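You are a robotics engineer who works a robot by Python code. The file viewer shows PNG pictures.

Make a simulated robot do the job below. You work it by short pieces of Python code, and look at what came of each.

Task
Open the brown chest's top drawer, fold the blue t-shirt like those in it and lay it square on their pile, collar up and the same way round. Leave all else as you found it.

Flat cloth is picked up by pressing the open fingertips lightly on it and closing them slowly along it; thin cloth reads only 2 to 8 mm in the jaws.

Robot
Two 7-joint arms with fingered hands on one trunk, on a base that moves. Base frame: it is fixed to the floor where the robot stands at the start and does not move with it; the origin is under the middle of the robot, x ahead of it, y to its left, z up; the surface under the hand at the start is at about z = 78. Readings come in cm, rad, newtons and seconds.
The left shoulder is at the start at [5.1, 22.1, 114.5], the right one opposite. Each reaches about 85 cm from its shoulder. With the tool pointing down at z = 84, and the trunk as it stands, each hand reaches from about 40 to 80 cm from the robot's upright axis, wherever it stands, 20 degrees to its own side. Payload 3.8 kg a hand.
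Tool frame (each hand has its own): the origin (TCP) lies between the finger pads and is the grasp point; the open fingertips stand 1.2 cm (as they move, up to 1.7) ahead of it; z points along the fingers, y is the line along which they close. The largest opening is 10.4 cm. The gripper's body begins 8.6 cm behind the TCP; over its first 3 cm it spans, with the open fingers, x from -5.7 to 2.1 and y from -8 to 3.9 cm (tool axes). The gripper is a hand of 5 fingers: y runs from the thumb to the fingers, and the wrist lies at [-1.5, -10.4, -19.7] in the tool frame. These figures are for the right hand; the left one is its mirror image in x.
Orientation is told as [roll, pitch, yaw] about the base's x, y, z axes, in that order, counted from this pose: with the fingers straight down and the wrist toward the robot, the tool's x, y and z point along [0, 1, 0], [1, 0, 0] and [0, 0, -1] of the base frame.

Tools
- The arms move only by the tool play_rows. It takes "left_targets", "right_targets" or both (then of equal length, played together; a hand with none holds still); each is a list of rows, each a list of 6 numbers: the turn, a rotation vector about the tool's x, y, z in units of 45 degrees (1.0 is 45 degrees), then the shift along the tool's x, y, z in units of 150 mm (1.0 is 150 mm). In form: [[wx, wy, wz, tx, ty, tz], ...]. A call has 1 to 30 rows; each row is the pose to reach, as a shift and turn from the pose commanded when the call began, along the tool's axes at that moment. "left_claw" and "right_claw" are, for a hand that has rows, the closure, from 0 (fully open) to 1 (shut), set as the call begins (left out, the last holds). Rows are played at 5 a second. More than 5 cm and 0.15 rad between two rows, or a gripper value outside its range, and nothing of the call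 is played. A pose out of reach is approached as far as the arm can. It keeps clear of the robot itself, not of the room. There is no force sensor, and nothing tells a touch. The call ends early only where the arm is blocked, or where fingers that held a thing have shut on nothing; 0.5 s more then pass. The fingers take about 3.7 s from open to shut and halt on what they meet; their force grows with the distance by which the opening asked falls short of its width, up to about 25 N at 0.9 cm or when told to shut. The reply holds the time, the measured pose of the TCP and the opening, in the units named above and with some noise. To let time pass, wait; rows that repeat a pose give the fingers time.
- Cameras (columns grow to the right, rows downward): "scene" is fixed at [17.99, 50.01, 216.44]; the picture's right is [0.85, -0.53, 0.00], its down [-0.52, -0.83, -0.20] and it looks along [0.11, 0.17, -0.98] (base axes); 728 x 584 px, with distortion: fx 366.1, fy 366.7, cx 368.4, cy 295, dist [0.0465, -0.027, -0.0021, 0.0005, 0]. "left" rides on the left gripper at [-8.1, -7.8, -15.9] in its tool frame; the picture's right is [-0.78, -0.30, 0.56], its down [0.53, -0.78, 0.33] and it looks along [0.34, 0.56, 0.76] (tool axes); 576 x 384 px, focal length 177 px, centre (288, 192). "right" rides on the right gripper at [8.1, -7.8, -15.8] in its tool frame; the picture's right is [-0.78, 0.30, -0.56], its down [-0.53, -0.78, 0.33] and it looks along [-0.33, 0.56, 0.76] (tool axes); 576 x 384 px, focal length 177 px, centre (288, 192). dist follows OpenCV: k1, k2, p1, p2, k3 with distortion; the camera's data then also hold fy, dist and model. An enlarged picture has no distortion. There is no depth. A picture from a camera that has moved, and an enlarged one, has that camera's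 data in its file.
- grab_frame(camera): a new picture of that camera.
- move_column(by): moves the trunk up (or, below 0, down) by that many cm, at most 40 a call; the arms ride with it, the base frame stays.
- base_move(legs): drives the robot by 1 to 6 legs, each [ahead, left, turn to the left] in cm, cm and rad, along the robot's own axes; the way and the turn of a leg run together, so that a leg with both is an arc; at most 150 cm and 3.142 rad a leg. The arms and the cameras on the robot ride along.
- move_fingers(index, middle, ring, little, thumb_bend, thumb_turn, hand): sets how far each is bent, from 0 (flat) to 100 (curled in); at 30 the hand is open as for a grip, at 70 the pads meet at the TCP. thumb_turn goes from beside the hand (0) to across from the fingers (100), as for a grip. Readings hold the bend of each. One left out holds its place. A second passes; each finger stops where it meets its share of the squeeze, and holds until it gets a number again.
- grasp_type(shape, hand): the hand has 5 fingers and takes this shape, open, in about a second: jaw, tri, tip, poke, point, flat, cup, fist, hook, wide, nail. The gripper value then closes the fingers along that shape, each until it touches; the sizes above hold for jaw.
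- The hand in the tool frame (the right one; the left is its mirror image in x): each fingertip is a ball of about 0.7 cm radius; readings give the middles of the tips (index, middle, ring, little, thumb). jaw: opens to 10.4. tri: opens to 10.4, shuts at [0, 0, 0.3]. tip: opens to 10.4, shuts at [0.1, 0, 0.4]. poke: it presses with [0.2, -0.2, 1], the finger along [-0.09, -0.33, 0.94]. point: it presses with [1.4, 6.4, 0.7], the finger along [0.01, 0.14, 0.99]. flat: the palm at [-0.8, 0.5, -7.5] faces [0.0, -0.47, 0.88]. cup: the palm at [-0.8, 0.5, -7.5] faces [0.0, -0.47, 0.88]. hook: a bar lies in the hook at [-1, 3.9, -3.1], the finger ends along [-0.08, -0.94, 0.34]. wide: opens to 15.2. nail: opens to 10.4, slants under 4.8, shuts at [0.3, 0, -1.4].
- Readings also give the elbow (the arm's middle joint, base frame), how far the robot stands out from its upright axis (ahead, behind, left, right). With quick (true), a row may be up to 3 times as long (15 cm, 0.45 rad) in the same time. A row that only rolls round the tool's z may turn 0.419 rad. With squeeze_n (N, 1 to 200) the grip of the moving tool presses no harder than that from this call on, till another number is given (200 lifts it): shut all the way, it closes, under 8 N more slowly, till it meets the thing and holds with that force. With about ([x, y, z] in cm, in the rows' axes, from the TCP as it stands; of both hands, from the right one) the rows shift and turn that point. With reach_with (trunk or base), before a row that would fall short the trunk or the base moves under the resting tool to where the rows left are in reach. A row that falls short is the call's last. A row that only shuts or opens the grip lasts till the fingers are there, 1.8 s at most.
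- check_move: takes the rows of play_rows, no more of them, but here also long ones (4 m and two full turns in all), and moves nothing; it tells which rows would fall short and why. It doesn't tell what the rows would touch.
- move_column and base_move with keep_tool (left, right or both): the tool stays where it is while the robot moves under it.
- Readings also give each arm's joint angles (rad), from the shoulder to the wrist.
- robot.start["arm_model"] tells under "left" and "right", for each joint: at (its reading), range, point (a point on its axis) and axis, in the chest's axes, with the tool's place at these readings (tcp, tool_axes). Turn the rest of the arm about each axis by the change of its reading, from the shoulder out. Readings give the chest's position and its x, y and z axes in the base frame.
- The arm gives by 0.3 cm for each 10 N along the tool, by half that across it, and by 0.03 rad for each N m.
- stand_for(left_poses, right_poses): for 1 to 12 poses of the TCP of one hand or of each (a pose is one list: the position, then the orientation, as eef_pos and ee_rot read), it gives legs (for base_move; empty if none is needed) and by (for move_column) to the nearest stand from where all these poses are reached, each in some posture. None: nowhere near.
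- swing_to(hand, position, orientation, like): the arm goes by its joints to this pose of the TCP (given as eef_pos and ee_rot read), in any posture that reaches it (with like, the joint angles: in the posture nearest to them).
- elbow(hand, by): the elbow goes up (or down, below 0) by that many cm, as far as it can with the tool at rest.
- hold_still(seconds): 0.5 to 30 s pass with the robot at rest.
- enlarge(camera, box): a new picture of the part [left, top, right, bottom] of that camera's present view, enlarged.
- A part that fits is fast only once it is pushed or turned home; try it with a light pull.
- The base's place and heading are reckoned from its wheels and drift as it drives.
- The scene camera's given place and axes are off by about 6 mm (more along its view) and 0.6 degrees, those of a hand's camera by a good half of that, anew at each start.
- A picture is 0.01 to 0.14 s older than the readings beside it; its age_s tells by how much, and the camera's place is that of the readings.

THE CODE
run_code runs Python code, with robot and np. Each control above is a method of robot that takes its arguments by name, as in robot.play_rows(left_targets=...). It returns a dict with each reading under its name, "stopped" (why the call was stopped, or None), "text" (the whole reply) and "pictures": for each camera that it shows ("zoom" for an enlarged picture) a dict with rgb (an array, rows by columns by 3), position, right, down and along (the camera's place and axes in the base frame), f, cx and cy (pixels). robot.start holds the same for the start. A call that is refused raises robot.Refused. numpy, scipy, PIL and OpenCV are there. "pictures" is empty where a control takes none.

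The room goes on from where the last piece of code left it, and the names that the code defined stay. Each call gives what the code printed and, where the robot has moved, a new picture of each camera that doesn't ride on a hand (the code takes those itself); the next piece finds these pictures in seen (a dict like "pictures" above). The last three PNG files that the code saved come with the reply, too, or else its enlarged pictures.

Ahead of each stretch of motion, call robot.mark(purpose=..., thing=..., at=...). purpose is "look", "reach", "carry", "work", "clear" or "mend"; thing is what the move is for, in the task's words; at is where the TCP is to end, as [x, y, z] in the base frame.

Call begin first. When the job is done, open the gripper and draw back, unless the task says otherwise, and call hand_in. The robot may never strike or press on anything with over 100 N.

Request:
begin()

```text
The code runs in /workdir/runs/start0.
clock: 0.0
left_eef_pos: [42.3, 23.39, 97.41]
left_ee_rot: [-0.002, 0.007, 0.005]
left_grip_width: 10.38
left_shape: jaw
left_bend: [30.0, 30.0, 30.0, 30.0, 30.0, 97.0]
left_fingertips: [[-0.6, 5.89, 0.29], [1.09, 5.91, 0.46], [2.74, 5.99, 0.01], [4.31, 5.66, -1.87], [-0.07, -5.9, 0.16]]
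left_joint angles: [0.457, 0.696, -0.058, 2.438, 0.668, -1.904, 0.585]
left_elbow: [14.89, 40.71, 93.99]
right_eef_pos: [46.43, -9.22, 92.85]
right_ee_rot: [0.0, -0.007, 0.002]
right_grip_width: 10.38
right_shape: jaw
right_bend: [30.0, 30.0, 30.0, 30.0, 30.0, 97.0]
right_fingertips: [[0.61, 5.81, 0.35], [-1.07, 5.83, 0.37], [-2.81, 5.93, -0.04], [-4.28, 5.77, -1.89], [-0.01, -6.0, 0.2]]
right_joint angles: [1.059, 0.728, -0.977, 2.229, 0.618, -1.705, 1.129]
right_elbow: [24.7, -39.7, 101.49]
trunk travel left (down, up): [-22.3, 23.3]
robot x, y, heading: [-0.08, 0.08, 0.002]
stands out: [54.0, 34.0, 48.0, 46.0]
chest position: [1.18, 0.0, 115.03]
chest axes: [[0.9897, -0.0001, -0.1435], [0.0001, 1.0, 0.0], [0.1435, 0.0, 0.9897]]
at 0 s; pictures: scene
```

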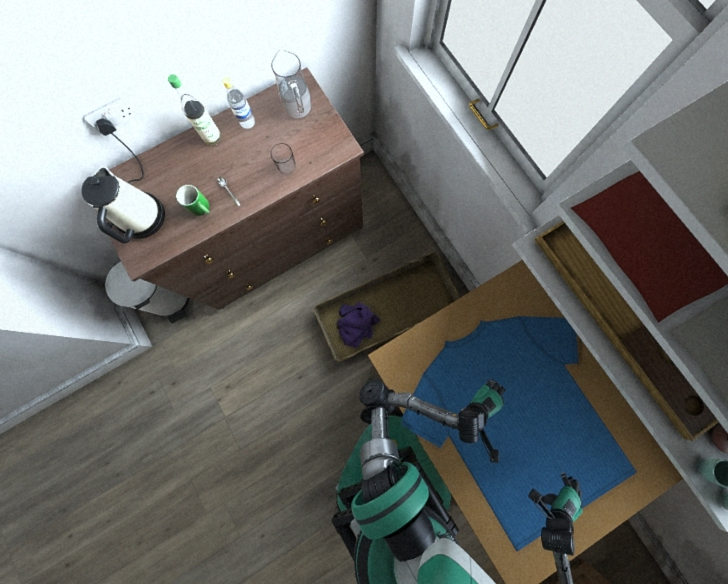

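```python
import json
s=robot.start
for k,v in s.items():
    if k not in('pictures','text'): print(k, v)
p=s['pictures']['scene']
print({k:v for k,v in p.items() if k!='rgb'})
from PIL import Image
def save(pic,name,scale=1):
    im=Image.fromarray(pic['rgb'].astype('uint8'))
    if scale!=1: im=im.resize((int(im.width*scale),int(im.height*scale)),Image.LANCZOS)
    im.save(name)
z1=robot.enlarge(camera='scene',box=[80,40,400,330])
z2=robot.enlarge(camera='scene',box=[350,250,700,584])
print(z1['text'])
print({k:v for k,v in z1['pictures']['zoom'].items() if k!='rgb'}, z1['pictures']['zoom']['rgb'].shape)
save(z1['pictures']['zoom'],'z1.png');save(z2['pictures']['zoom'],'z2.png')
```

```text
stopped None
clock 0.0
left_eef_pos [42.3, 23.39, 97.41]
left_ee_rot [-0.002, 0.007, 0.005]
left_grip_width 10.38
left_shape jaw
left_bend [30.0, 30.0, 30.0, 30.0, 30.0, 97.0]
left_fingertips [[-0.6, 5.89, 0.29], [1.09, 5.91, 0.46], [2.74, 5.99, 0.01], [4.31, 5.66, -1.87], [-0.07, -5.9, 0.16]]
left_joint angles [0.457, 0.696, -0.058, 2.438, 0.668, -1.904, 0.585]
left_elbow [14.89, 40.71, 93.99]
right_eef_pos [46.43, -9.22, 92.85]
right_ee_rot [0.0, -0.007, 0.002]
right_grip_width 10.38
right_shape jaw
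right_bend [30.0, 30.0, 30.0, 30.0, 30.0, 97.0]
right_fingertips [[0.61, 5.81, 0.35], [-1.07, 5.83, 0.37], [-2.81, 5.93, -0.04], [-4.28, 5.77, -1.89], [-0.01, -6.0, 0.2]]
right_joint angles [1.059, 0.728, -0.977, 2.229, 0.618, -1.705, 1.129]
right_elbow [24.7, -39.7, 101.49]
trunk travel left (down, up) [-22.3, 23.3]
robot x, y, heading [-0.08, 0.08, 0.002]
stands out [54.0, 34.0, 48.0, 46.0]
chest position [1.18, 0.0, 115.03]
chest axes [[0.9897, -0.0001, -0.1435], [0.0001, 1.0, 0.0], [0.1435, 0.0, 0.9897]]
arm_model {'left': {'at': [0.45658, 0.69656, -0.05742, 2.4391, 0.66881, -1.90328, 0.58451], 'range': [[-1.15192, 2.96706], [-0.40143, 2.56563], [-2.56563, 2.56563], [0.03491, 2.51327], [-2.86234, 2.86234], [-2.00713, 2.00713], [-3.00197, 3.00197]], 'point': [[3.97, 15.2, 0.02], [3.97, 22.11, 0.02], [6.94, 27.73, -6.01], [16.55, 40.71, -18.87], [22.73, 36.4, -10.99], [30.12, 24.85, 6.59], [34.0, 24.86, 2.7]], 'axis': [[0.0, -1.0, 0.0], [0.8975, 0.0, 0.4411], [-0.3384, -0.6415, 0.6884], [0.2311, -0.7658, -0.6001], [-0.3312, 0.5181, -0.7886], [-0.3859, -0.8371, -0.3878], [-0.7058, -0.0028, 0.7084]], 'slides': [False, False, False, False, False, False, False], 'tcp': [43.18, 23.39, -11.51], 'tool_axes': [[-0.0059, 1.0, -0.0019], [0.9905, 0.0061, 0.1373], [0.1373, -0.0011, -0.9905]]}, 'right': {'at': [1.05924, 0.72798, -0.97808, 2.22913, 0.61785, -1.70466, 1.12993], 'range': [[-1.15192, 2.96706], [-0.40143, 2.56563], [-2.56563, 2.56563], [0.03491, 2.51327], [-2.86234, 2.86234], [-2.00713, 2.00713], [-3.00197, 3.00197]], 'point': [[3.97, -15.21, 0.02], [3.97, -22.11, 0.02], [9.67, -27.94, -3.18], [25.21, -39.71, -10.0], [30.19, -30.74, -6.32], [34.62, -10.74, 2.49], [38.56, -10.73, -1.35]], 'axis': [[0.0, -1.0, 0.0], [-0.4894, 0.0, -0.8721], [0.651, -0.6654, -0.3653], [0.0818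, -0.417, 0.9052], [0.1988, 0.8968, 0.3952], [0.6324, -0.4254, 0.6474], [0.7155, 0.0004, -0.6986]], 'slides': [False, False, False, False, False, False, False], 'tcp': [47.92, -9.23, -15.43], 'tool_axes': [[-0.0013, 1.0, -0.0007], [0.9885, 0.0014, 0.151], [0.151, -0.0005, -0.9885]]}}
{'position': array([ 17.99,  50.01, 216.44]), 'right': array([ 0.8487, -0.5289,  0.    ]), 'down': array([-0.5178, -0.8309, -0.2037]), 'along': array([ 0.1077,  0.1729, -0.979 ]), 'f': 366.1, 'cx': 368.4, 'cy': 295.0, 'fy': 366.7, 'dist': array([ 0.0465, -0.027 , -0.0021,  0.0005,  0.    ]), 'model': 'radial', 'age_s': 0.03}
2.04 times; it has an f, cx and cy of its own
{'position': array([ 17.99,  50.01, 216.44]), 'right': array([ 0.8487, -0.5289,  0.    ]), 'down': array([-0.5178, -0.8309, -0.2037]), 'along': array([ 0.1077,  0.1729, -0.979 ]), 'f': 748.1, 'cx': 621.5, 'cy': 509.7, 'age_s': 0.03} (581, 728, 3)
at 0 s; pictures: z1.png, z2.png
```

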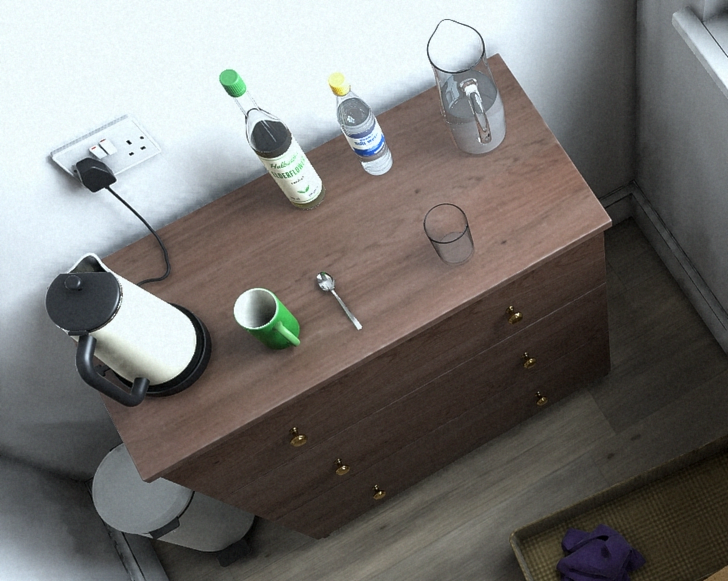

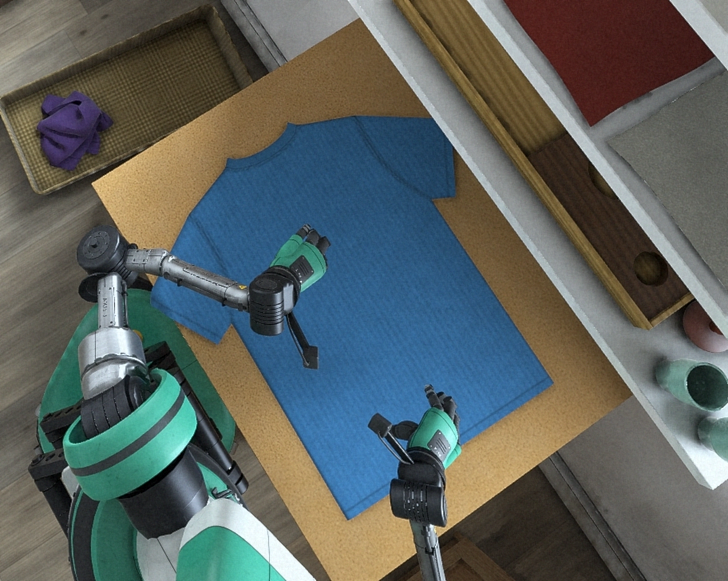

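```python
import cv2
from scipy.spatial.transform import Rotation as Rot
def Kmat(p):
    return np.array([[p['f'],0,p['cx']],[0,p.get('fy',p['f']),p['cy']],[0,0,1.]])
def Rc(p): return np.array([p['right'],p['down'],p['along']],float)
def proj(p,P):
    P=np.asarray(P,float); sh=P.shape[:-1]
    c=(P.reshape(-1,3)-np.asarray(p['position']))@Rc(p).T
    z=np.where(c[:,2]>1e-3,c[:,2],np.nan)
    x=c[:,0]/z;y=c[:,1]/z
    if p.get('dist') is not None:
        k1,k2,p1,p2,k3=p['dist'];r2=x*x+y*y
        g=1+k1*r2+k2*r2*r2+k3*r2**3
        bad=r2>2.2
        x,y=x*g+2*p1*x*y+p2*(r2+2*x*x), y*g+p1*(r2+2*y*y)+2*p2*x*y
        x=np.where(bad,np.nan,x)
    return np.stack([p['f']*x+p['cx'],p.get('fy',p['f'])*y+p['cy']],-1).reshape(sh+(2,))
def ray(p,u,v):
    if p.get('dist') is not None:
        xy=cv2.undistortPoints(np.array([[[u,v]]],float),Kmat(p),np.array(p['dist']))[0,0]
    else: xy=[(u-p['cx'])/p['f'],(v-p['cy'])/p['f']]
    d=Rc(p).T@np.array([xy[0],xy[1],1.]); return d/np.linalg.norm(d)
def hit(p,u,v,z=None,x=None,y=None):
    d=ray(p,u,v);o=np.asarray(p['position'],float)
    if z is not None: t=(z-o[2])/d[2]
    elif x is not None: t=(x-o[0])/d[0]
    else: t=(y-o[1])/d[1]
    return o+t*d
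def topview(p,z,xr,yr,ppc=8,grid=10,name=None,gain=1):
    # image: up = +x, left = +y
    xs=np.arange(xr[1],xr[0],-1/ppc); ys=np.arange(yr[1],yr[0],-1/ppc)
    X,Y=np.meshgrid(xs,ys,indexing='ij')
    uv=np.nan_to_num(proj(p,np.stack([X,Y,np.full_like(X,z)],-1)),nan=-10).astype('float32')
    im=cv2.remap(np.ascontiguousarray(p['rgb'].astype('uint8')),uv[...,0],uv[...,1],cv2.INTER_CUBIC)
    if gain!=1: im=np.clip(im.astype(float)*gain,0,255).astype('uint8')
    if grid:
        ov=im.copy()
        for x in np.arange(np.ceil(xr[0]/grid)*grid,xr[1],grid):
            r=int(round((xr[1]-x)*ppc)); cv2.line(ov,(0,r),(im.shape[1],r),(255,255,0),1); cv2.putText(im,'%d'%x,(2,r-2),0,0.4,(255,255,0),1);cv2.putText(ov,'%d'%x,(2,r-2),0,0.4,(255,255,0),1)
        for y in np.arange(np.ceil(yr[0]/grid)*grid,yr[1],grid):
            c=int(round((yr[1]-y)*ppc)); cv2.line(ov,(c,0),(c,im.shape[0]),(255,255,0),1); cv2.putText(im,'%d'%y,(c+2,12),0,0.4,(255,255,0),1);cv2.putText(ov,'%d'%y,(c+2,12),0,0.4,(255,255,0),1)
        im=cv2.addWeighted(im,0.7,ov,0.3,0)
    if name: Image.fromarray(im).save(name)
    return im
P0=s['pictures']['scene']
zt=z2['pictures']['zoom'];zc=z1['pictures']['zoom']
topview(zt,78,(5,100),(-45,70),ppc=8,name='t1.png')
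topview(P0,0,(-150,180),(-80,260),ppc=2.5,grid=20,name='t2.png')
for nm,uv in dict(bottomleft=(318,538),bottomright=(610,373)).items(): print(nm,hit(zc,*uv,z=0))
for z in (75,80,85,90):
    print(z,[hit(zc,*uv,z=z).round(1) for uv in [(145,481),(612,221),(498,54)]])
```

```text
bottomleft [-38.20922526 128.10946498   0.        ]
bottomright [ 61.48836159 126.50818488   0.        ]
75 [array([-42.2, 128.9,  75. ]), array([ 64.6, 128.6,  75. ]), array([ 64.8, 176.8,  75. ])]
80 [array([-40. , 126.1,  80. ]), array([ 63. , 125.8,  80. ]), array([ 63.2, 172.3,  80. ])]
85 [array([-37.9, 123.3,  85. ]), array([ 61.3, 123. ,  85. ]), array([ 61.5, 167.8,  85. ])]
90 [array([-35.8, 120.5,  90. ]), array([ 59.7, 120.3,  90. ]), array([ 59.8, 163.4,  90. ])]
at 0 s; pictures: t1.png, t2.png
```

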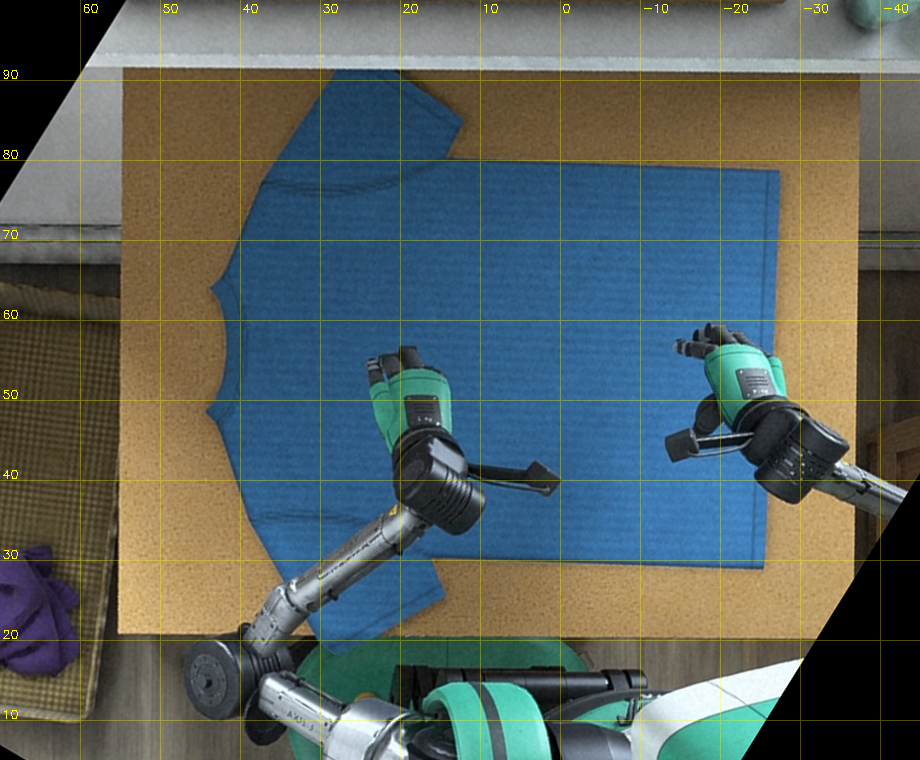

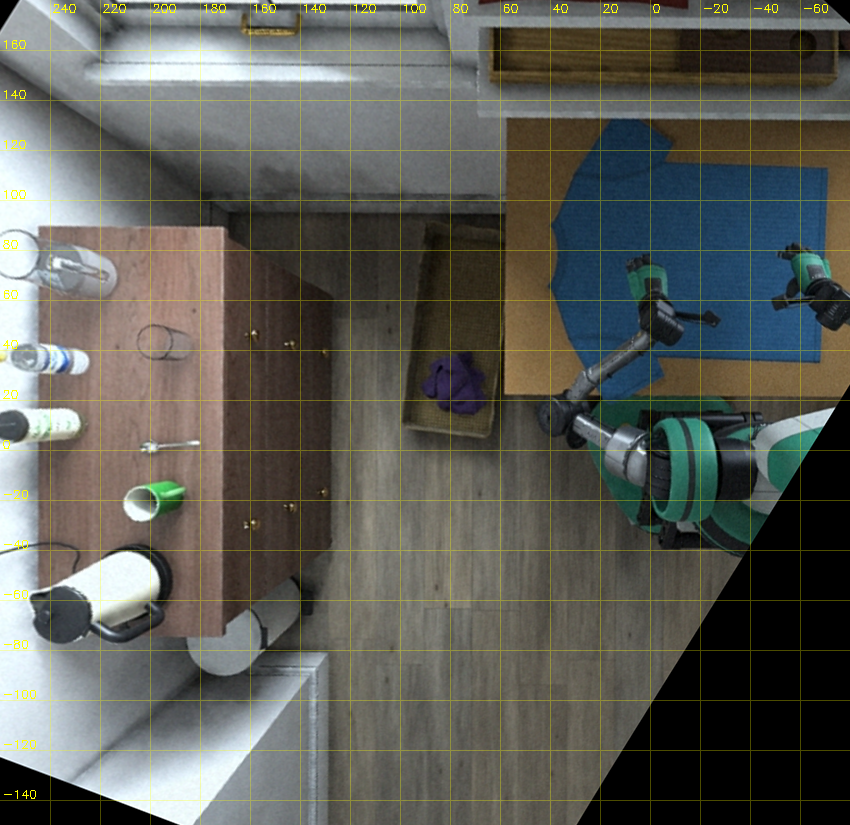

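```python
L0=robot.grab_frame(camera='left')['pictures']['left'];R0=robot.grab_frame(camera='right')['pictures']['right']
im=np.concatenate([L0['rgb'],R0['rgb']],0)
Image.fromarray(im.astype('uint8')).resize((576*3//2,768*3//2),Image.LANCZOS).save('h.png')
k1=robot.enlarge(camera='scene',box=[180,220,300,316])['pictures']['zoom']
k2=robot.enlarge(camera='scene',box=[270,150,390,246])['pictures']['zoom']
save(k1,'k1.png');save(k2,'k2.png')
print({k:v for k,v in L0.items() if k!='rgb'})
```

```text
{'position': array([ 34.7 ,  15.25, 113.39]), 'right': array([-0.2961, -0.778 , -0.5541]), 'down': array([-0.7816,  0.5308, -0.3277]), 'along': array([ 0.549 ,  0.336 , -0.7653]), 'f': 177.4, 'cx': 288.0, 'cy': 192.0, 'age_s': 0.031}
at 0 s; pictures: h.png, k1.png, k2.png
```

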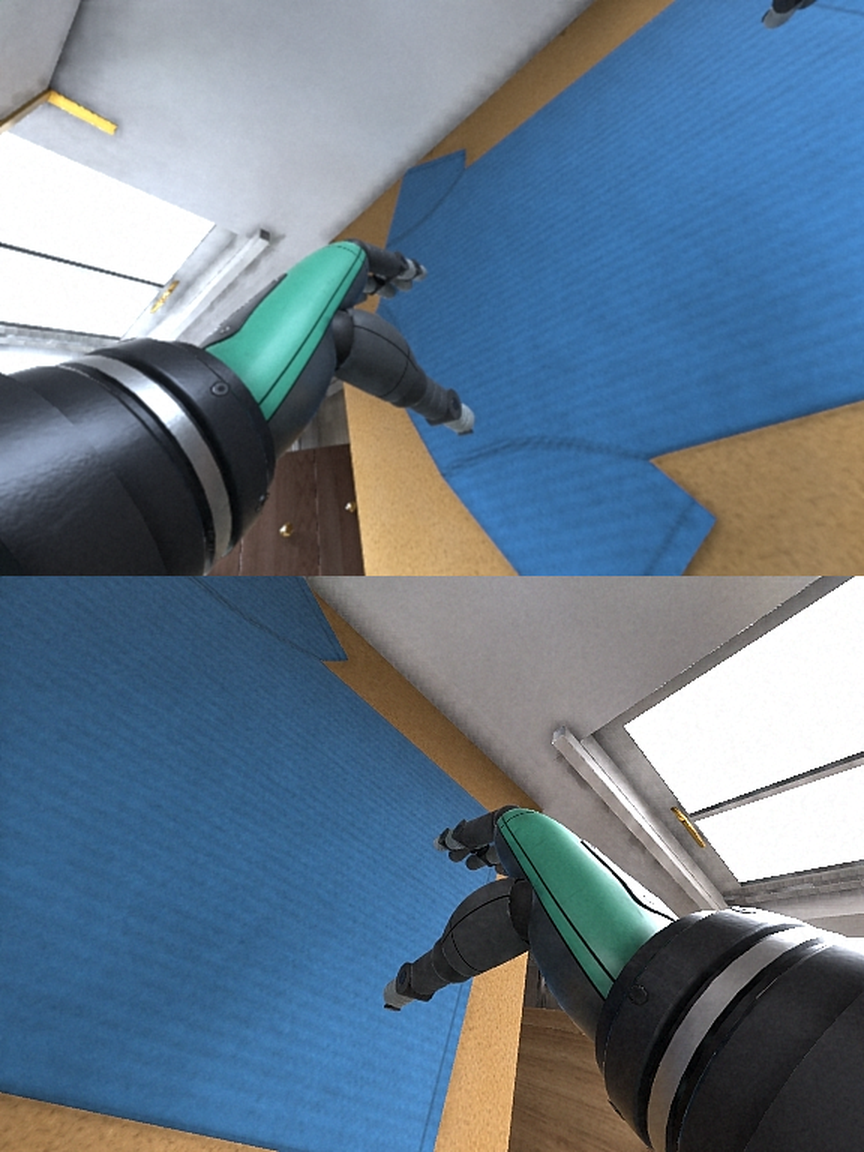

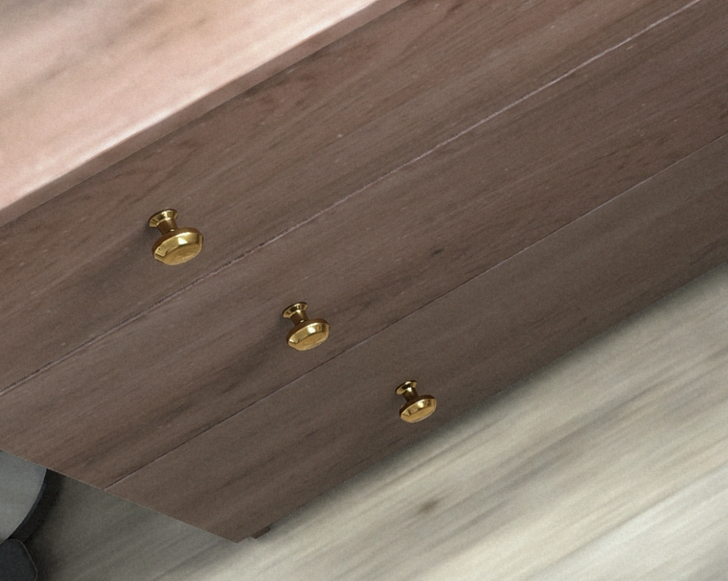

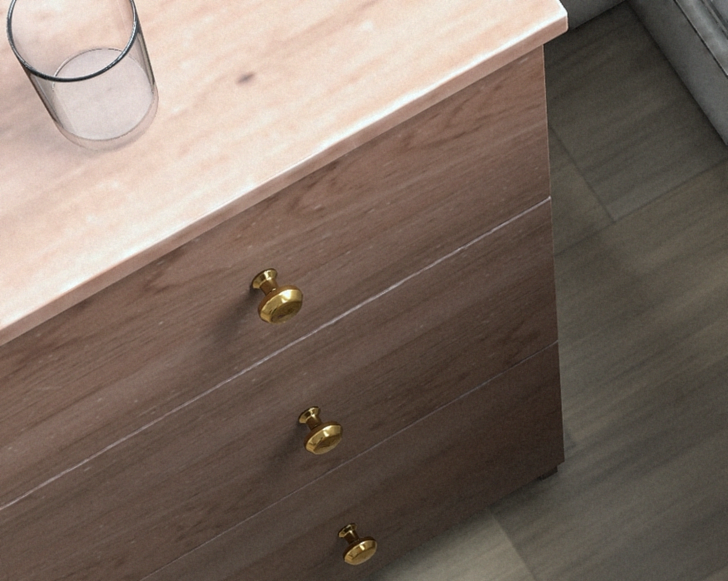

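```python
def tri(*obs):
    A=np.zeros((3,3));b=np.zeros(3)
    for p,u,v in obs:
        d=ray(p,u,v);M=np.eye(3)-np.outer(d,d);A+=M;b+=M@np.asarray(p['position'])
    X=np.linalg.solve(A,b)
    res=[np.linalg.norm(np.cross(X-np.asarray(p['position']),ray(p,u,v))) for p,u,v in obs]
    return X.round(2),np.round(res,2)
zl=robot.enlarge(camera='left',box=[130,280,280,384])['pictures']['zoom']
save(zl,'zl.png')
for nm,uv in dict(a=(286/1.5,529/1.5),b=(350/1.5,507/1.5)).items():
    for n2,uv2 in dict(top=(281,305),mid=(323,438),bot=(360,551)).items():
        print(nm,n2,tri((L0,*uv),(k2,*uv2)))
zb=robot.enlarge(camera='scene',box=[290,230,490,390])['pictures']['zoom']
save(zb,'zb.png')
zr=robot.enlarge(camera='scene',box=[280,370,540,584])['pictures']['zoom']
save(zr,'zr.png')
```

```text
a top (array([ 37.91, 137.17,  39.78]), array([2.93, 2.93]))
a mid (array([ 35.86, 121.41,  48.85]), array([0.87, 0.87]))
a bot (array([ 34.33, 109.22,  56.  ]), array([0.65, 0.65]))
b top (array([ 40.48, 158.97,  -6.82]), array([6.48, 6.48]))
b mid (array([ 37.66, 137.22,  10.31]), array([3.41, 3.41]))
b bot (array([ 35.61, 120.89,  23.54]), array([1.25, 1.25]))
at 0 s; pictures: zl.png, zb.png, zr.png
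```

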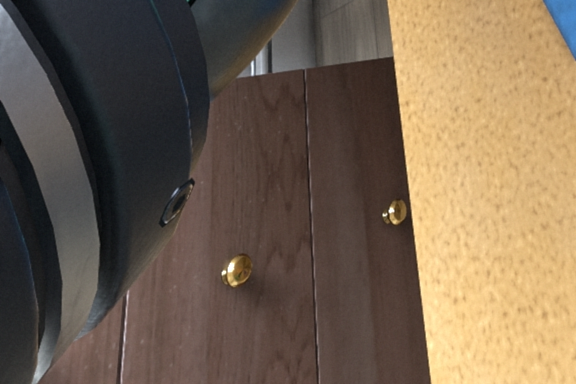

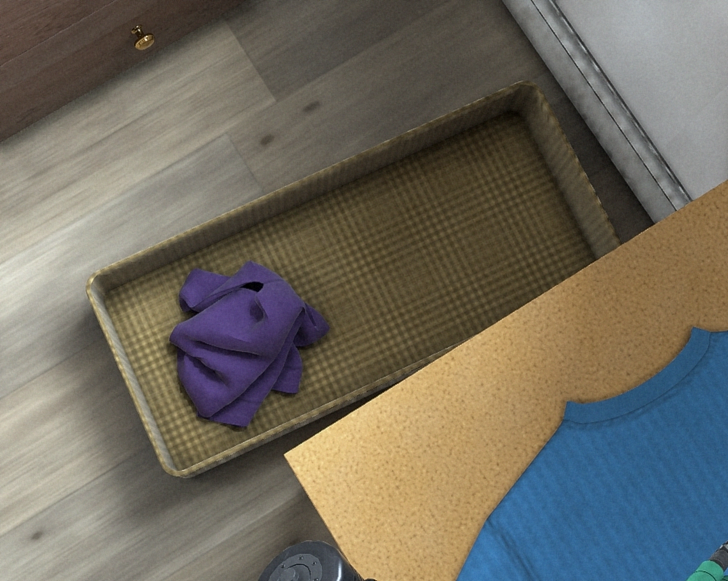

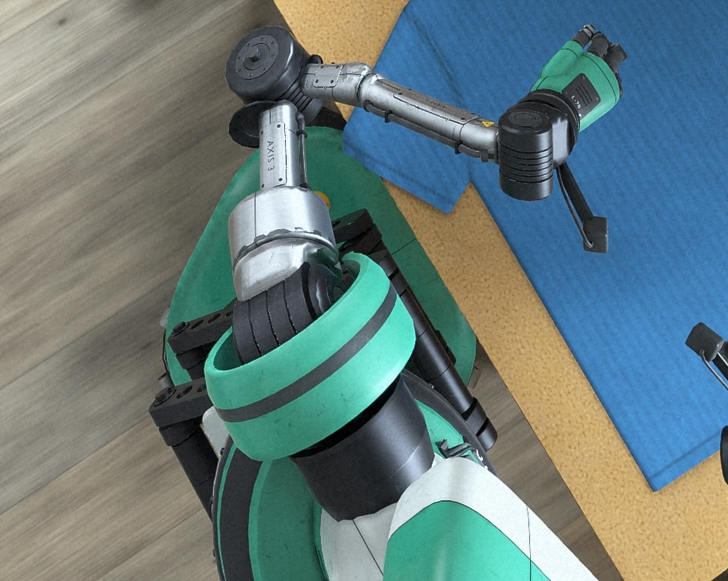

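```python
print(tri((zl,238,270),(k2,323,438)));print(tri((zl,397,212),(k2,360,551)))
for y in (118,120,122,124):
    print(y,[hit(k2,*uv,y=y).round(1) for uv in [(281,305),(323,438),(360,551)]],[hit(k1,*uv,y=y).round(1) for uv in [(178,247),(308,335),(418,409)]])
print('right edge of front: corners')
print(tri((zl,305,69),(k2,557,342)))
for y in (122,124,126):
    print(y,[hit(k2,*uv,y=y).round(1) for uv in [(544,46),(551,197),(557,342),(564,461),(566,12),(556,473)]])
for z in (0,10,15,20):
    print('basket',z,[hit(zb,*uv,z=z).round(1) for uv in [(88,280),(175,478),(535,82),(104,292),(515,110)]])
for z in (15,25,35):
    print('base',z,[hit(zr,*uv,z=z).round(1) for uv in [(310,128),(250,160),(200,240),(168,320),(385,185),(470,330),(475,370)]])
```

```text
(array([ 35.75, 121.58,  48.38]), array([1.03, 1.03]))
(array([ 35.72, 121.37,  22.23]), array([1.27, 1.27]))
118 [array([ 35.7, 118. ,  79.5]), array([ 35.8, 118. ,  57.1]), array([ 36., 118.,  32.])] [array([-11.9, 118. ,  79.9]), array([-11.8, 118. ,  57.6]), array([-11.5, 118. ,  32.7])]
120 [array([ 36.2, 120. ,  75.5]), array([ 36.3, 120. ,  52.5]), array([ 36.6, 120. ,  26.5])] [array([-12.8, 120. ,  75.9]), array([-12.6, 120. ,  52.9]), array([-12.4, 120. ,  27.3])]
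122 [array([ 36.7, 122. ,  71.5]), array([ 36.9, 122. ,  47.8]), array([ 37.1, 122. ,  21.1])] [array([-13.7, 122. ,  71.9]), array([-13.5, 122. ,  48.3]), array([-13.3, 122. ,  21.9])]
124 [array([ 37.3, 124. ,  67.5]), array([ 37.4, 124. ,  43.1]), array([ 37.6, 124. ,  15.7])] [array([-14.6, 124. ,  67.9]), array([-14.4, 124. ,  43.6]), array([-14.1, 124. ,  16.4])]
right edge of front: corners
(array([ 58.83, 124.16,  35.36]), array([1.25, 1.25]))
122 [array([ 58.8, 122. ,  84.9]), array([ 58.9, 122. ,  65.2]), array([ 58.9, 122. ,  40.7]), array([ 59.1, 122. ,  14.2]), array([ 60.5, 122. ,  87.3]), array([ 58.2, 122. ,  12.4])]
124 [array([ 59.9, 124. ,  81.3]), array([ 60., 124.,  61.]), array([ 60. , 124. ,  35.8]), array([ 60.3, 124. ,   8.6]), array([ 61.7, 124. ,  83.8]), array([ 59.3, 124. ,   6.8])]
126 [array([ 61. , 126. ,  77.6]), array([ 61.1, 126. ,  56.8]), array([ 61.1, 126. ,  30.9]), array([ 61.4, 126. ,   3. ]), array([ 62.9, 126. ,  80.2]), array([ 60.4, 126. ,   1.1])]
basket 0 [array([10.2, 99.2,  0. ]), array([ 5.9, 64.1,  0. ]), array([91.7, 88.5,  0. ]), array([11.4, 96. ,  0. ]), array([86.1, 86.2,  0. ])]
basket 10 [array([10.6, 96.9, 10. ]), array([ 6.4, 63.5, 10. ]), array([88.3, 86.7, 10. ]), array([11.7, 93.9, 10. ]), array([82.9, 84.5, 10. ])]
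basket 15 [array([10.7, 95.8, 15. ]), array([ 6.7, 63.1, 15. ]), array([86.6, 85.8, 15. ]), array([11.9, 92.9, 15. ]), array([81.3, 83.7, 15. ])]
basket 20 [array([10.9, 94.6, 20. ]), array([ 7. , 62.8, 20. ]), array([84.9, 85. , 20. ]), array([12. , 91.8, 20. ]), array([79.8, 82.9, 20. ])]
base 15 [array([15.4, 24.6, 15. ]), array([ 2.7, 25.7, 15. ]), array([-12.7,  18.6,  15. ]), array([-24.9,  10. ,  15. ]), array([21.9,  8.5, 15. ]), array([ 21.2, -20.7,  15. ]), array([ 18.2, -26.7,  15. ])]
base 25 [array([15.5, 25.9, 25. ]), array([ 3.4, 26.9, 25. ]), array([-11.2,  20.2,  25. ]), array([-22.7,  12. ,  25. ]), array([21.7, 10.6, 25. ]), array([ 21.1, -17.2,  25. ]), array([ 18.2, -22.9,  25. ])]
base 35 [array([15.7, 27.1, 35. ]), array([ 4.2, 28.1, 35. ]), array([-9.7, 21.8, 35. ]), array([-20.6,  14. ,  35. ]), array([21.5, 12.6, 35. ]), array([ 20.9, -13.7,  35. ]), array([ 18.2, -19.1,  35. ])]
at 0 s; pictures: none, as the robot has not moved
```

```python
from scipy.optimize import least_squares
from scipy.spatial.transform import Slerp
RZ0=np.array([[0,1,0],[1,0,0],[0,0,-1.]])
def e2R(e): return Rot.from_euler('xyz',e).as_matrix()@RZ0
def R2e(R): return Rot.from_matrix(R@RZ0.T).as_euler('xyz')
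def Rz(d): return Rot.from_euler('z',d,degrees=True).as_matrix()
def Ry(d): return Rot.from_euler('y',d,degrees=True).as_matrix()
def Rx(d): return Rot.from_euler('x',d,degrees=True).as_matrix()
def Ryz(y,z):
    z=np.array(z,float);z/=np.linalg.norm(z);y=np.array(y,float);y-=z*(y@z);y/=np.linalg.norm(y)
    return np.stack([np.cross(y,z),y,z],1)
AM=s['arm_model']
def rod(a,t):
    K=np.array([[0,-a[2],a[1]],[a[2],0,-a[0]],[-a[1],a[0],0]]);return np.eye(3)+np.sin(t)*K+(1-np.cos(t))*K@K
def fk(h,q,ch):
    m=AM[h];R=np.eye(3);t=np.zeros(3);pts=[]
    for i in range(7):
        a=np.array(m['axis'][i]);a=a/np.linalg.norm(a);p=np.array(m['point'][i])
        pts.append(R@p+t)
        Ri=rod(a,q[i]-m['at'][i]); t=R@(p-Ri@p)+t; R=R@Ri
    P=R@np.array(m['tcp'])+t; Rt=R@np.array(m['tool_axes']).T
    cp,cR=ch
    return cR@P+cp,cR@Rt,np.array(pts)@cR.T+cp
def chest_of(r): return np.array(r['chest position']),np.array(r['chest axes']).T
def chest_at(x,y,hd,dz=0,base=None):
    cp,cR=base if base is not None else CH0
    return Rz(hd)@cp+np.array([x,y,dz]),Rz(hd)@cR
CH0=chest_of(s)
def rv(R):
    return Rot.from_matrix(R).as_rotvec()
def ik(h,P,R,ch,q0,w=0.02):
    rg=np.array(AM[h]['range']);q0=np.clip(q0,rg[:,0]+.021,rg[:,1]-.021)
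    def f(q):
        p,r,_=fk(h,q,ch); return np.r_[p-P,20*rv(r@R.T),w*(q-q0)*10]
    o=least_squares(f,q0,bounds=(rg[:,0]+.02,rg[:,1]-.02),max_nfev=60)
    e=f(o.x); return o.x,np.linalg.norm(e[:3]),np.linalg.norm(e[3:6])/20
ST=dict(s); CMD={}
def meas(h): return np.array(ST[h+'_eef_pos'],float),e2R(ST[h+'_ee_rot'])
def sync(*hs):
    for h in hs or ('left','right'): CMD[h]=meas(h)
sync()
def upd(r):
    for k,v in r.items():
        if k not in('pictures',): ST[k]=v
    return r
def show(r=None):
    print('t',ST['clock'],'stopped',ST.get('stopped'),'base',ST['robot x, y, heading'],'trunk',ST['trunk travel left (down, up)'])
    for h in('left','right'):
        print(' ',h,ST[h+'_eef_pos'],ST[h+'_ee_rot'],'w',ST[h+'_grip_width'],'err',(meas(h)[0]-CMD[h][0]).round(2),'elbow',ST[h+'_elbow'],'q',ST[h+'_joint angles'])
def torows(h,poses,c=None):
    p0,R0_=c or CMD[h]
    return [list(map(float,np.r_[rv(R0_.T@R)/(np.pi/4),R0_.T@(np.asarray(p)-p0)/15])) for p,R in poses]
def seg(a,b,n=None,step=4.0,ang=0.13,ease=False):
    pa,Ra=a;pb,Rb=b;pa=np.asarray(pa,float);pb=np.asarray(pb,float);w=rv(Ra.T@Rb)
    if n is None: n=max(1,int(np.ceil(max(np.linalg.norm(pb-pa)/step,np.linalg.norm(w)/ang))))
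    ts=np.arange(1,n+1)/n
    if ease: ts=ts*ts*(3-2*ts)
    return [(pa+(pb-pa)*t,Ra@Rot.from_rotvec(w*t).as_matrix()) for t in ts]
def play(left=None,right=None,lc=None,rc=None,**kw):
    n=max(len(left or []),len(right or []))
    PP={}
    if left: PP['left']=list(left)+[left[-1]]*(n-len(left))
    if right: PP['right']=list(right)+[right[-1]]*(n-len(right))
    for i in range(0,n,30):
        a=dict(kw)
        for h in PP: a[h+'_targets']=torows(h,PP[h][i:i+30])
        if lc is not None and left: a['left_claw']=float(lc)
        if rc is not None and right: a['right_claw']=float(rc)
        r=upd(robot.play_rows(**a))
        if r['stopped']:
            print('STOPPED',r['stopped']); sync(*PP); return r
        for h in PP: CMD[h]=PP[h][min(i+29,n-1)]
    return r
def check(left=None,right=None):
    a={}
    if left: a['left_targets']=torows('left',left)
    if right: a['right_targets']=torows('right',right)
    return robot.check_move(**a)['text']
for h in('left','right'):
    p,R,pts=fk(h,ST[h+'_joint angles'],CH0);print(p.round(2),R2e(R).round(3),pts.round(1))
KN=np.array([-13.6,122.5,72.])
def trace(h,poses,ch,q):
    q=np.array(q);out=[]
    for p,R in poses:
        q,e,a=ik(h,p,R,ch,q);out.append((q,e,a,fk(h,q,ch)[2]))
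    return out
for (bx,by,hd,dz) in [(-42,52,90,-10),(-42,55,90,-5),(-38,55,90,0),(-42,58,90,0)]:
  for tilt in (25,):
    ch=chest_at(bx,by,hd,dz);Rk=Ryz([1,0,0],[0,np.cos(np.radians(tilt)),-np.sin(np.radians(tilt))])
    p0,R0_,_=fk('right',ST['right_joint angles'],ch)
    ps=seg((p0,R0_),(KN,Rk),n=10)+seg((KN,Rk),(KN-[0,35,0],Rk),n=7)
    o=trace('right',ps,ch,ST['right_joint angles'])
    print(bx,by,hd,dz,tilt)
    for i in (9,13,16): print('  ',o[i][0].round(2),round(o[i][1],2),round(o[i][2],3),'elbow',o[i][3][3].round(0),'wrist',o[i][3][5].round(0))
```

```text
[42.28 23.4  97.42] [-0.001  0.007  0.007] [[  5.1  15.2 114.5]
 [  5.1  22.1 114.5]
 [  7.2  27.7 108.1]
 [ 14.9  40.7  94. ]
 [ 22.1  36.4 100.9]
 [ 32.   24.8 117.2]
 [ 35.2  24.9 112.8]]
[46.4  -9.25 92.9 ] [-0.001 -0.008  0.001] [[  5.1 -15.2 114.5]
 [  5.1 -22.1 114.5]
 [ 10.3 -27.9 110.5]
 [ 24.7 -39.7 101.5]
 [ 30.2 -30.7 104.4]
 [ 35.8 -10.8 112.5]
 [ 39.2 -10.7 108.2]]
-42 52 90 -10 25
   [ 0.75  0.42 -0.77  1.27 -0.53 -1.2   2.79] 0.0 0.0 elbow [-10.  75.  83.] wrist [-24. 104.  79.]
   [ 0.24  0.8  -0.76  2.05 -0.6  -1.54  2.91] 0.0 0.0 elbow [-0. 61. 83.] wrist [-24.  84.  79.]
   [-0.41  0.83 -0.54  2.39 -0.95 -1.55  2.98] 0.0 0.0 elbow [ 1. 48. 86.] wrist [-24.  69.  79.]
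-42 55 90 -5 25
   [ 0.66  0.43 -0.8   1.26 -0.6  -1.19  2.91] 0.0 0.0 elbow [-10.  75.  87.] wrist [-24. 104.  79.]
   [ 0.08  0.73 -0.71  1.99 -0.75 -1.46  2.98] 0.0 0.0 elbow [-2. 61. 86.] wrist [-24.  84.  79.]
   [-0.7   0.43 -0.32  2.26 -1.26 -1.17  2.98] 0.0 0.0 elbow [-8. 42. 89.] wrist [-24.  69.  79.]
-38 55 90 0 25
   [ 0.62  0.21 -0.69  1.02 -0.85 -1.09  2.98] 0.0 0.0 elbow [-12.  75.  90.] wrist [-24. 104.  79.]
   [ 0.03  0.48 -0.67  1.79 -0.96 -1.35  2.98] 0.0 0.0 elbow [-4. 59. 88.] wrist [-24.  84.  79.]
   [-0.7  -0.01 -0.24  2.07 -1.56 -0.86  2.98] 0.21 0.026 elbow [-17.  40.  93.] wrist [-24.  69.  80.]
-42 58 90 0 25
   [ 0.53  0.37 -0.72  1.22 -0.76 -1.12  2.98] 0.0 0.0 elbow [-11.  76.  89.] wrist [-24. 104.  79.]
   [-0.17  0.51 -0.5   1.88 -1.01 -1.24  2.98] 0.0 0.0 elbow [-7. 58. 89.] wrist [-24.  84.  79.]
   [-0.83 -0.11 -0.08  2.15 -1.57 -0.65  2.98] 0.48 0.059 elbow [-23.  41.  96.] wrist [-24.  70.  80.]
at 0 s; pictures: none, as the robot has not moved
```

```python
def Rknob(phi,tilt):
    y=np.array([np.cos(np.radians(phi)),0,np.sin(np.radians(phi))]);R=Ryz(y,[0,1,0])
    return R@Ry(-tilt)
print(Rknob(0,25).round(2))
def margin(h,q):
    rg=np.array(AM[h]['range']);return np.minimum(q-rg[:,0],rg[:,1]-q)
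for (bx,by,hd,dz) in [(-42,52,90,-8),(-36,52,90,-8),(-42,55,90,0),(-36,55,90,0)]:
  for phi,tilt in ((30,20),(45,15),(60,15)):
    ch=chest_at(bx,by,hd,dz);Rk=Rknob(phi,tilt)
    p0,R0_,_=fk('right',ST['right_joint angles'],ch)
    ps=seg((p0,R0_),(KN,Rk),n=10)+seg((KN,Rk),(KN-[0,33,0],Rk),n=7)
    o=trace('right',ps,ch,ST['right_joint angles'])
    print(bx,by,hd,dz,phi,tilt)
    for i in (9,16): print('  ',o[i][0].round(2),round(o[i][1],2),round(o[i][2],3),'elbow',o[i][3][3].round(0),'wrist',o[i][3][5].round(0),margin('right',o[i][0]).min().round(2))
```

```text
[[ 0.    1.    0.  ]
 [ 0.42  0.    0.91]
 [ 0.91  0.   -0.42]]
-42 52 90 -8 30 20
   [ 0.83  0.32 -1.03  0.91 -0.97 -1.27  2.94] 0.0 0.0 elbow [-13.  76.  85.] wrist [-25. 103.  71.] 0.06
   [ 0.15  0.91 -1.17  2.03 -1.16 -1.9   2.91] 0.0 0.0 elbow [ 1. 58. 86.] wrist [-25.  70.  71.] 0.09
-42 52 90 -8 45 15
   [ 0.73  0.2  -0.74  0.72 -1.54 -1.17  2.98] 0.2 0.015 elbow [-16.  75.  84.] wrist [-24. 103.  68.] 0.02
   [-0.22  0.71 -0.74  1.88 -1.62 -1.62  2.8 ] 0.0 0.0 elbow [-2. 51. 84.] wrist [-24.  70.  67.] 0.2
-42 52 90 -8 60 15
   [ 0.83  0.19 -0.98  0.52 -1.54 -1.27  2.98] 0.3 0.019 elbow [-17.  77.  85.] wrist [-22. 103.  65.] 0.02
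   [ 0.01  0.82 -1.02  1.78 -1.62 -1.8   2.65] 0.0 0.0 elbow [-0. 56. 85.] wrist [-22.  70.  65.] 0.2
-36 52 90 -8 30 20
   [ 0.87  0.19 -1.1   0.82 -0.95 -1.34  2.93] 0.0 0.0 elbow [-11.  77.  86.] wrist [-25. 103.  71.] 0.07
   [ 0.25  0.74 -1.29  1.97 -1.21 -1.99  2.8 ] 0.0 0.0 elbow [ 4. 60. 83.] wrist [-25.  70.  71.] 0.02
-36 52 90 -8 45 15
   [ 0.8   0.08 -0.85  0.6  -1.49 -1.26  2.98] 0.11 0.007 elbow [-14.  76.  84.] wrist [-24. 103.  67.] 0.02
   [-0.07  0.62 -0.94  1.84 -1.64 -1.73  2.69] 0.0 0.0 elbow [ 1. 54. 81.] wrist [-24.  70.  67.] 0.28
-36 52 90 -8 60 15
   [ 0.89  0.04 -1.06  0.37 -1.48 -1.34  2.98] 0.25 0.014 elbow [-15.  78.  86.] wrist [-22. 103.  65.] 0.02
   [ 0.12  0.7  -1.18  1.75 -1.65 -1.87  2.53] 0.0 0.0 elbow [ 3. 58. 82.] wrist [-22.  70.  65.] 0.14
-42 55 90 0 30 20
   [ 0.58  0.09 -0.45  0.77 -1.56 -1.04  2.98] 0.78 0.064 elbow [-19.  75.  89.] wrist [-25. 103.  73.] 0.02
   [-0.34  0.51 -0.63  1.77 -1.57 -1.5   2.98] 0.33 0.036 elbow [-7. 50. 90.] wrist [-26.  71.  72.] 0.02
-42 55 90 0 45 15
   [ 0.63  0.17 -0.7   0.69 -1.57 -1.16  2.98] 1.67 0.125 elbow [-17.  76.  90.] wrist [-24. 102.  71.] 0.02
   [-0.08  0.65 -0.97  1.57 -1.57 -1.78  2.98] 0.19 0.019 elbow [-4. 56. 90.] wrist [-24.  70.  68.] 0.02
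-42 55 90 0 60 15
   [ 0.72  0.18 -0.94  0.5  -1.57 -1.27  2.98] 1.96 0.122 elbow [-17.  78.  91.] wrist [-22. 101.  69.] 0.02
   [-0.    0.65 -1.06  1.43 -1.66 -1.86  2.86] 0.0 0.0 elbow [-4. 58. 90.] wrist [-22.  70.  65.] 0.14
-36 55 90 0 30 20
   [ 0.63 -0.01 -0.52  0.69 -1.56 -1.13  2.98] 0.85 0.063 elbow [-16.  76.  90.] wrist [-25. 103.  73.] 0.02
   [-0.32  0.33 -0.66  1.69 -1.72 -1.5   2.98] 0.0 0.0 elbow [-6. 50. 88.] wrist [-25.  70.  71.] 0.03
-36 55 90 0 45 15
   [ 0.68  0.06 -0.76  0.6  -1.56 -1.23  2.98] 1.68 0.115 elbow [-14.  77.  90.] wrist [-23. 102.  71.] 0.02
   [-0.1   0.48 -0.94  1.51 -1.7  -1.76  2.92] 0.0 0.0 elbow [-3. 55. 88.] wrist [-24.  70.  67.] 0.08
-36 55 90 0 60 15
   [ 0.76  0.05 -0.99  0.4  -1.56 -1.32  2.98] 1.99 0.114 elbow [-15.  78.  91.] wrist [-22. 101.  69.] 0.02
   [ 0.04  0.53 -1.12  1.4  -1.72 -1.89  2.76] 0.0 0.0 elbow [-2. 59. 88.] wrist [-22.  70.  65.] 0.12
at 0 s; pictures: none, as the robot has not moved
```

```python
for (bx,by,hd,dz) in [(-42,54,90,-6),(-42,56,90,0),(-42,55,75,0)]:
  for phi,tilt,yaw in ((0,35,0),(0,45,0),(0,35,10),(0,45,10),(0,55,5)):
    ch=chest_at(bx,by,hd,dz);Rk=Rz(yaw)@Rknob(phi,tilt)
    p0,R0_,_=fk('right',ST['right_joint angles'],ch)
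    ps=seg((p0,R0_),(KN,Rk),n=10)+seg((KN,Rk),(KN-[0,33,0],Rk),n=7)
    o=trace('right',ps,ch,ST['right_joint angles'])
    print(bx,by,hd,dz,phi,tilt,yaw)
    for i in (9,16): print('  ',o[i][0].round(2),round(o[i][1],2),round(o[i][2],3),'elbow',o[i][3][3].round(0),'wrist',o[i][3][5].round(0),margin('right',o[i][0]).min().round(2))
```

```text
-42 54 90 -6 0 35 0
   [ 0.75  0.44 -0.81  1.27 -0.38 -1.26  2.68] 0.0 0.0 elbow [-9. 76. 87.] wrist [-24. 105.  82.] 0.32
   [-0.19  0.95 -0.73  2.34 -0.7  -1.67  2.98] 0.0 0.0 elbow [ 3. 55. 90.] wrist [-24.  72.  82.] 0.02
-42 54 90 -6 0 45 0
   [ 0.83  0.43 -0.82  1.24 -0.21 -1.35  2.5 ] 0.0 0.0 elbow [-10.  78.  89.] wrist [-24. 107.  85.] 0.5
   [ 0.05  1.06 -0.88  2.39 -0.4  -1.79  2.93] 0.0 0.0 elbow [ 4. 60. 92.] wrist [-24.  74.  85.] 0.07
-42 54 90 -6 0 35 10
   [ 0.68  0.52 -0.75  1.36 -0.35 -1.09  2.57] 0.0 0.0 elbow [-7. 74. 87.] wrist [-21. 104.  82.] 0.43
   [-0.37  1.05 -0.59  2.37 -0.73 -1.45  2.98] 0.0 0.0 elbow [ 5. 53. 93.] wrist [-21.  71.  82.] 0.02
-42 54 90 -6 0 45 10
   [ 0.77  0.52 -0.79  1.33 -0.16 -1.2   2.39] 0.0 0.0 elbow [-7. 76. 88.] wrist [-21. 106.  85.] 0.62
   [-0.04  1.2  -0.84  2.43 -0.42 -1.6   2.93] 0.0 0.0 elbow [ 6. 59. 96.] wrist [-21.  73.  85.] 0.07
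-42 54 90 -6 0 55 5
   [ 0.9   0.45 -0.84  1.21 -0.04 -1.37  2.28] 0.0 0.0 elbow [-9. 79. 90.] wrist [-23. 109.  87.] 0.63
   [ 0.13  1.13 -0.86  2.43 -0.18 -1.78  2.79] 0.0 0.0 elbow [ 6. 61. 94.] wrist [-23.  76.  87.] 0.08
-42 56 90 0 0 35 0
   [ 0.69  0.4  -0.84  1.16 -0.47 -1.18  2.81] 0.0 0.0 elbow [-10.  77.  92.] wrist [-24. 105.  82.] 0.19
   [-0.41  0.72 -0.58  2.16 -0.92 -1.45  2.98] 0.0 0.0 elbow [-2. 51. 94.] wrist [-24.  72.  82.] 0.02
-42 56 90 0 0 45 0
   [ 0.76  0.41 -0.85  1.16 -0.28 -1.26  2.61] 0.0 0.0 elbow [-10.  79.  93.] wrist [-24. 107.  85.] 0.39
   [-0.1   0.95 -0.85  2.23 -0.56 -1.67  2.98] 0.0 0.0 elbow [ 3. 58. 96.] wrist [-24.  74.  85.] 0.02
-42 56 90 0 0 35 10
   [ 0.61  0.49 -0.79  1.26 -0.46 -1.01  2.71] 0.0 0.0 elbow [-8. 75. 92.] wrist [-21. 104.  82.] 0.29
   [-0.53  0.8  -0.48  2.19 -0.94 -1.24  2.98] 0.0 0.0 elbow [ 0. 50. 96.] wrist [-21.  71.  82.] 0.02
-42 56 90 0 0 45 10
   [ 0.7   0.49 -0.82  1.25 -0.25 -1.11  2.5 ] 0.0 0.0 elbow [-8. 77. 93.] wrist [-21. 106.  85.] 0.5
   [-0.16  1.08 -0.84  2.26 -0.59 -1.5   2.98] 0.0 0.0 elbow [ 5. 58. 99.] wrist [-21.  73.  85.] 0.02
-42 56 90 0 0 55 5
   [ 0.82  0.43 -0.86  1.15 -0.1  -1.28  2.38] 0.0 0.0 elbow [-10.  80.  94.] wrist [-23. 109.  87.] 0.62
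   [ 0.05  1.06 -0.94  2.29 -0.31 -1.68  2.87] 0.0 0.0 elbow [ 4. 61. 98.] wrist [-23.  76.  87.] 0.13
-42 55 75 0 0 35 0
   [ 0.94 -0.02 -0.99  0.63 -0.55 -0.96  2.84] 0.0 0.0 elbow [-17.  76.  95.] wrist [-24. 105.  82.] 0.16
   [ 0.16  0.78 -1.08  2.05 -0.73 -1.5   2.95] 0.0 0.0 elbow [-1. 51. 92.] wrist [-24.  72.  82.] 0.05
-42 55 75 0 0 45 0
   [ 1.01 -0.05 -1.    0.58 -0.34 -1.02  2.61] 0.0 0.0 elbow [-17.  78.  97.] wrist [-24. 107.  85.] 0.35
   [ 0.25  0.78 -1.09  2.1  -0.52 -1.59  2.79] 0.0 0.0 elbow [-0. 53. 92.] wrist [-24.  74.  85.] 0.22
-42 55 75 0 0 35 10
   [ 0.85  0.09 -0.92  0.81 -0.55 -0.82  2.69] 0.0 0.0 elbow [-14.  74.  93.] wrist [-21. 104.  82.] 0.32
   [ 0.04  0.86 -0.96  2.09 -0.78 -1.27  2.9 ] 0.0 0.0 elbow [ 0. 49. 93.] wrist [-21.  71.  82.] 0.11
-42 55 75 0 0 45 10
   [ 0.93  0.08 -0.96  0.78 -0.32 -0.92  2.45] 0.0 0.0 elbow [-14.  75.  95.] wrist [-21. 106.  85.] 0.48
   [ 0.16  0.88 -1.01  2.14 -0.55 -1.38  2.71] 0.0 0.0 elbow [ 1. 51. 94.] wrist [-21.  73.  85.] 0.29
-42 55 75 0 0 55 5
   [ 1.07 -0.05 -1.    0.54 -0.15 -1.03  2.34] 0.0 0.0 elbow [-17.  79.  98.] wrist [-23. 109.  87.] 0.35
   [ 0.32  0.82 -1.08  2.14 -0.33 -1.6   2.6 ] 0.0 0.0 elbow [ 1. 54. 93.] wrist [-23.  76.  87.] 0.37
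at 0 s; pictures: none, as the robot has not moved
```

```python
def leg_between(a,b):
    th=b[2]-a[2];c,s_=np.cos(a[2]),np.sin(a[2])
    d=np.array([[c,s_],[-s_,c]])@(np.array(b[:2])-np.array(a[:2]))
    if abs(th)<1e-4: return [float(d[0]),float(d[1]),0.]
    k=th/2/np.tan(th/2);v=np.array([[k,th/2],[-th/2,k]])@d
    return [float(v[0]),float(v[1]),float(th)]
def legs_via(*wps):
    a=list(ST['robot x, y, heading']);out=[]
    for w in wps:
        b=[w[0],w[1],np.radians(w[2])];out.append(leg_between(a,b));a=b
    return out
legs=legs_via((-16,10,8),(-40,56,82));print(legs)
robot.mark(purpose='reach',thing="brown chest's top drawer knob",at=[-13.6,122.5,72])
r=upd(robot.base_move(legs=legs));sync();show();print(r['pictures'].keys())
```

```text
[[-15.190206915222316, 11.03024527536751, 0.13762634015954636], [16.692590896485118, 53.11278921608901, 1.2915436464758039]]
t 5.2 stopped None base [-39.12, 56.83, 1.393] trunk [-22.3, 23.3]
  left [-54.79, 102.39, 97.41] [-0.002, 0.007, 1.398] w 10.38 err [0. 0. 0.] elbow [-76.69, 78.51, 94.0] q [0.457, 0.696, -0.058, 2.438, 0.668, -1.904, 0.585]
  right [-21.97, 100.64, 92.82] [-0.002, -0.007, 1.393] w 10.38 err [0. 0. 0.] elbow [4.2, 73.8, 101.48] q [1.059, 0.728, -0.977, 2.229, 0.618, -1.705, 1.129]
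dict_keys([])
at 5 s; pictures: scene
```

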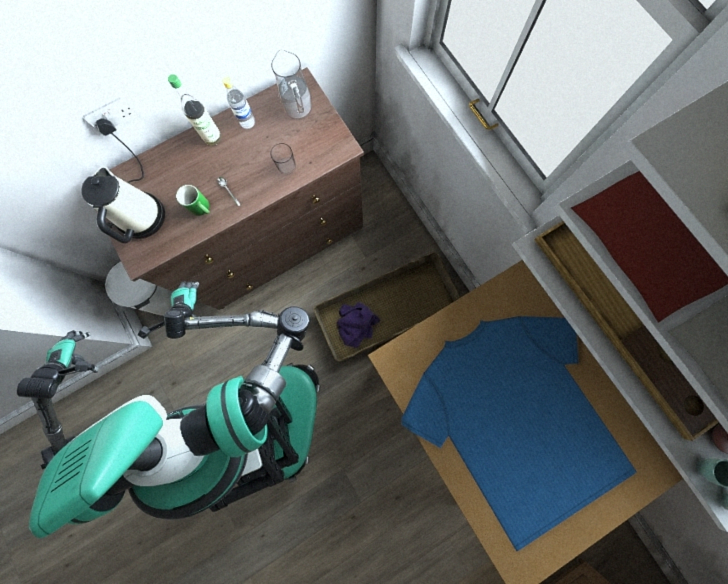

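```python
def grab(c): return robot.grab_frame(camera=c)['pictures'][c]
def zoom(c,box): return robot.enlarge(camera=c,box=[float(b) for b in box])['pictures']['zoom']
def zoom_at(c,P,w,pic=None):
    pic=pic or grab(c);u,v=proj(pic,np.array(P,float));H,W=pic['rgb'].shape[:2];h=w*H/W
    l=np.clip(u-w/2,0,W-w);t=np.clip(v-h/2,0,H-h)
    return zoom(c,[round(l),round(t),round(l+w),round(t+h)])
shirt0=zoom('scene',[365,290,665,560])
topview(shirt0,78,(12,100),(-42,60),ppc=9,name='t1.png')
L1=grab('left');R1=grab('right')
Image.fromarray(np.concatenate([L1['rgb'],R1['rgb']],0).astype('uint8')).resize((576*3//2,768*3//2),Image.LANCZOS).save('h.png')
print(proj(L1,KN),proj(R1,KN))
zs=zoom('scene',[100,220,360,430]);save(zs,'zs.png')
```

```text
[438.93856567  67.65587867] [281.61839006 174.15767961]
at 5 s; pictures: t1.png, h.png, zs.png
```

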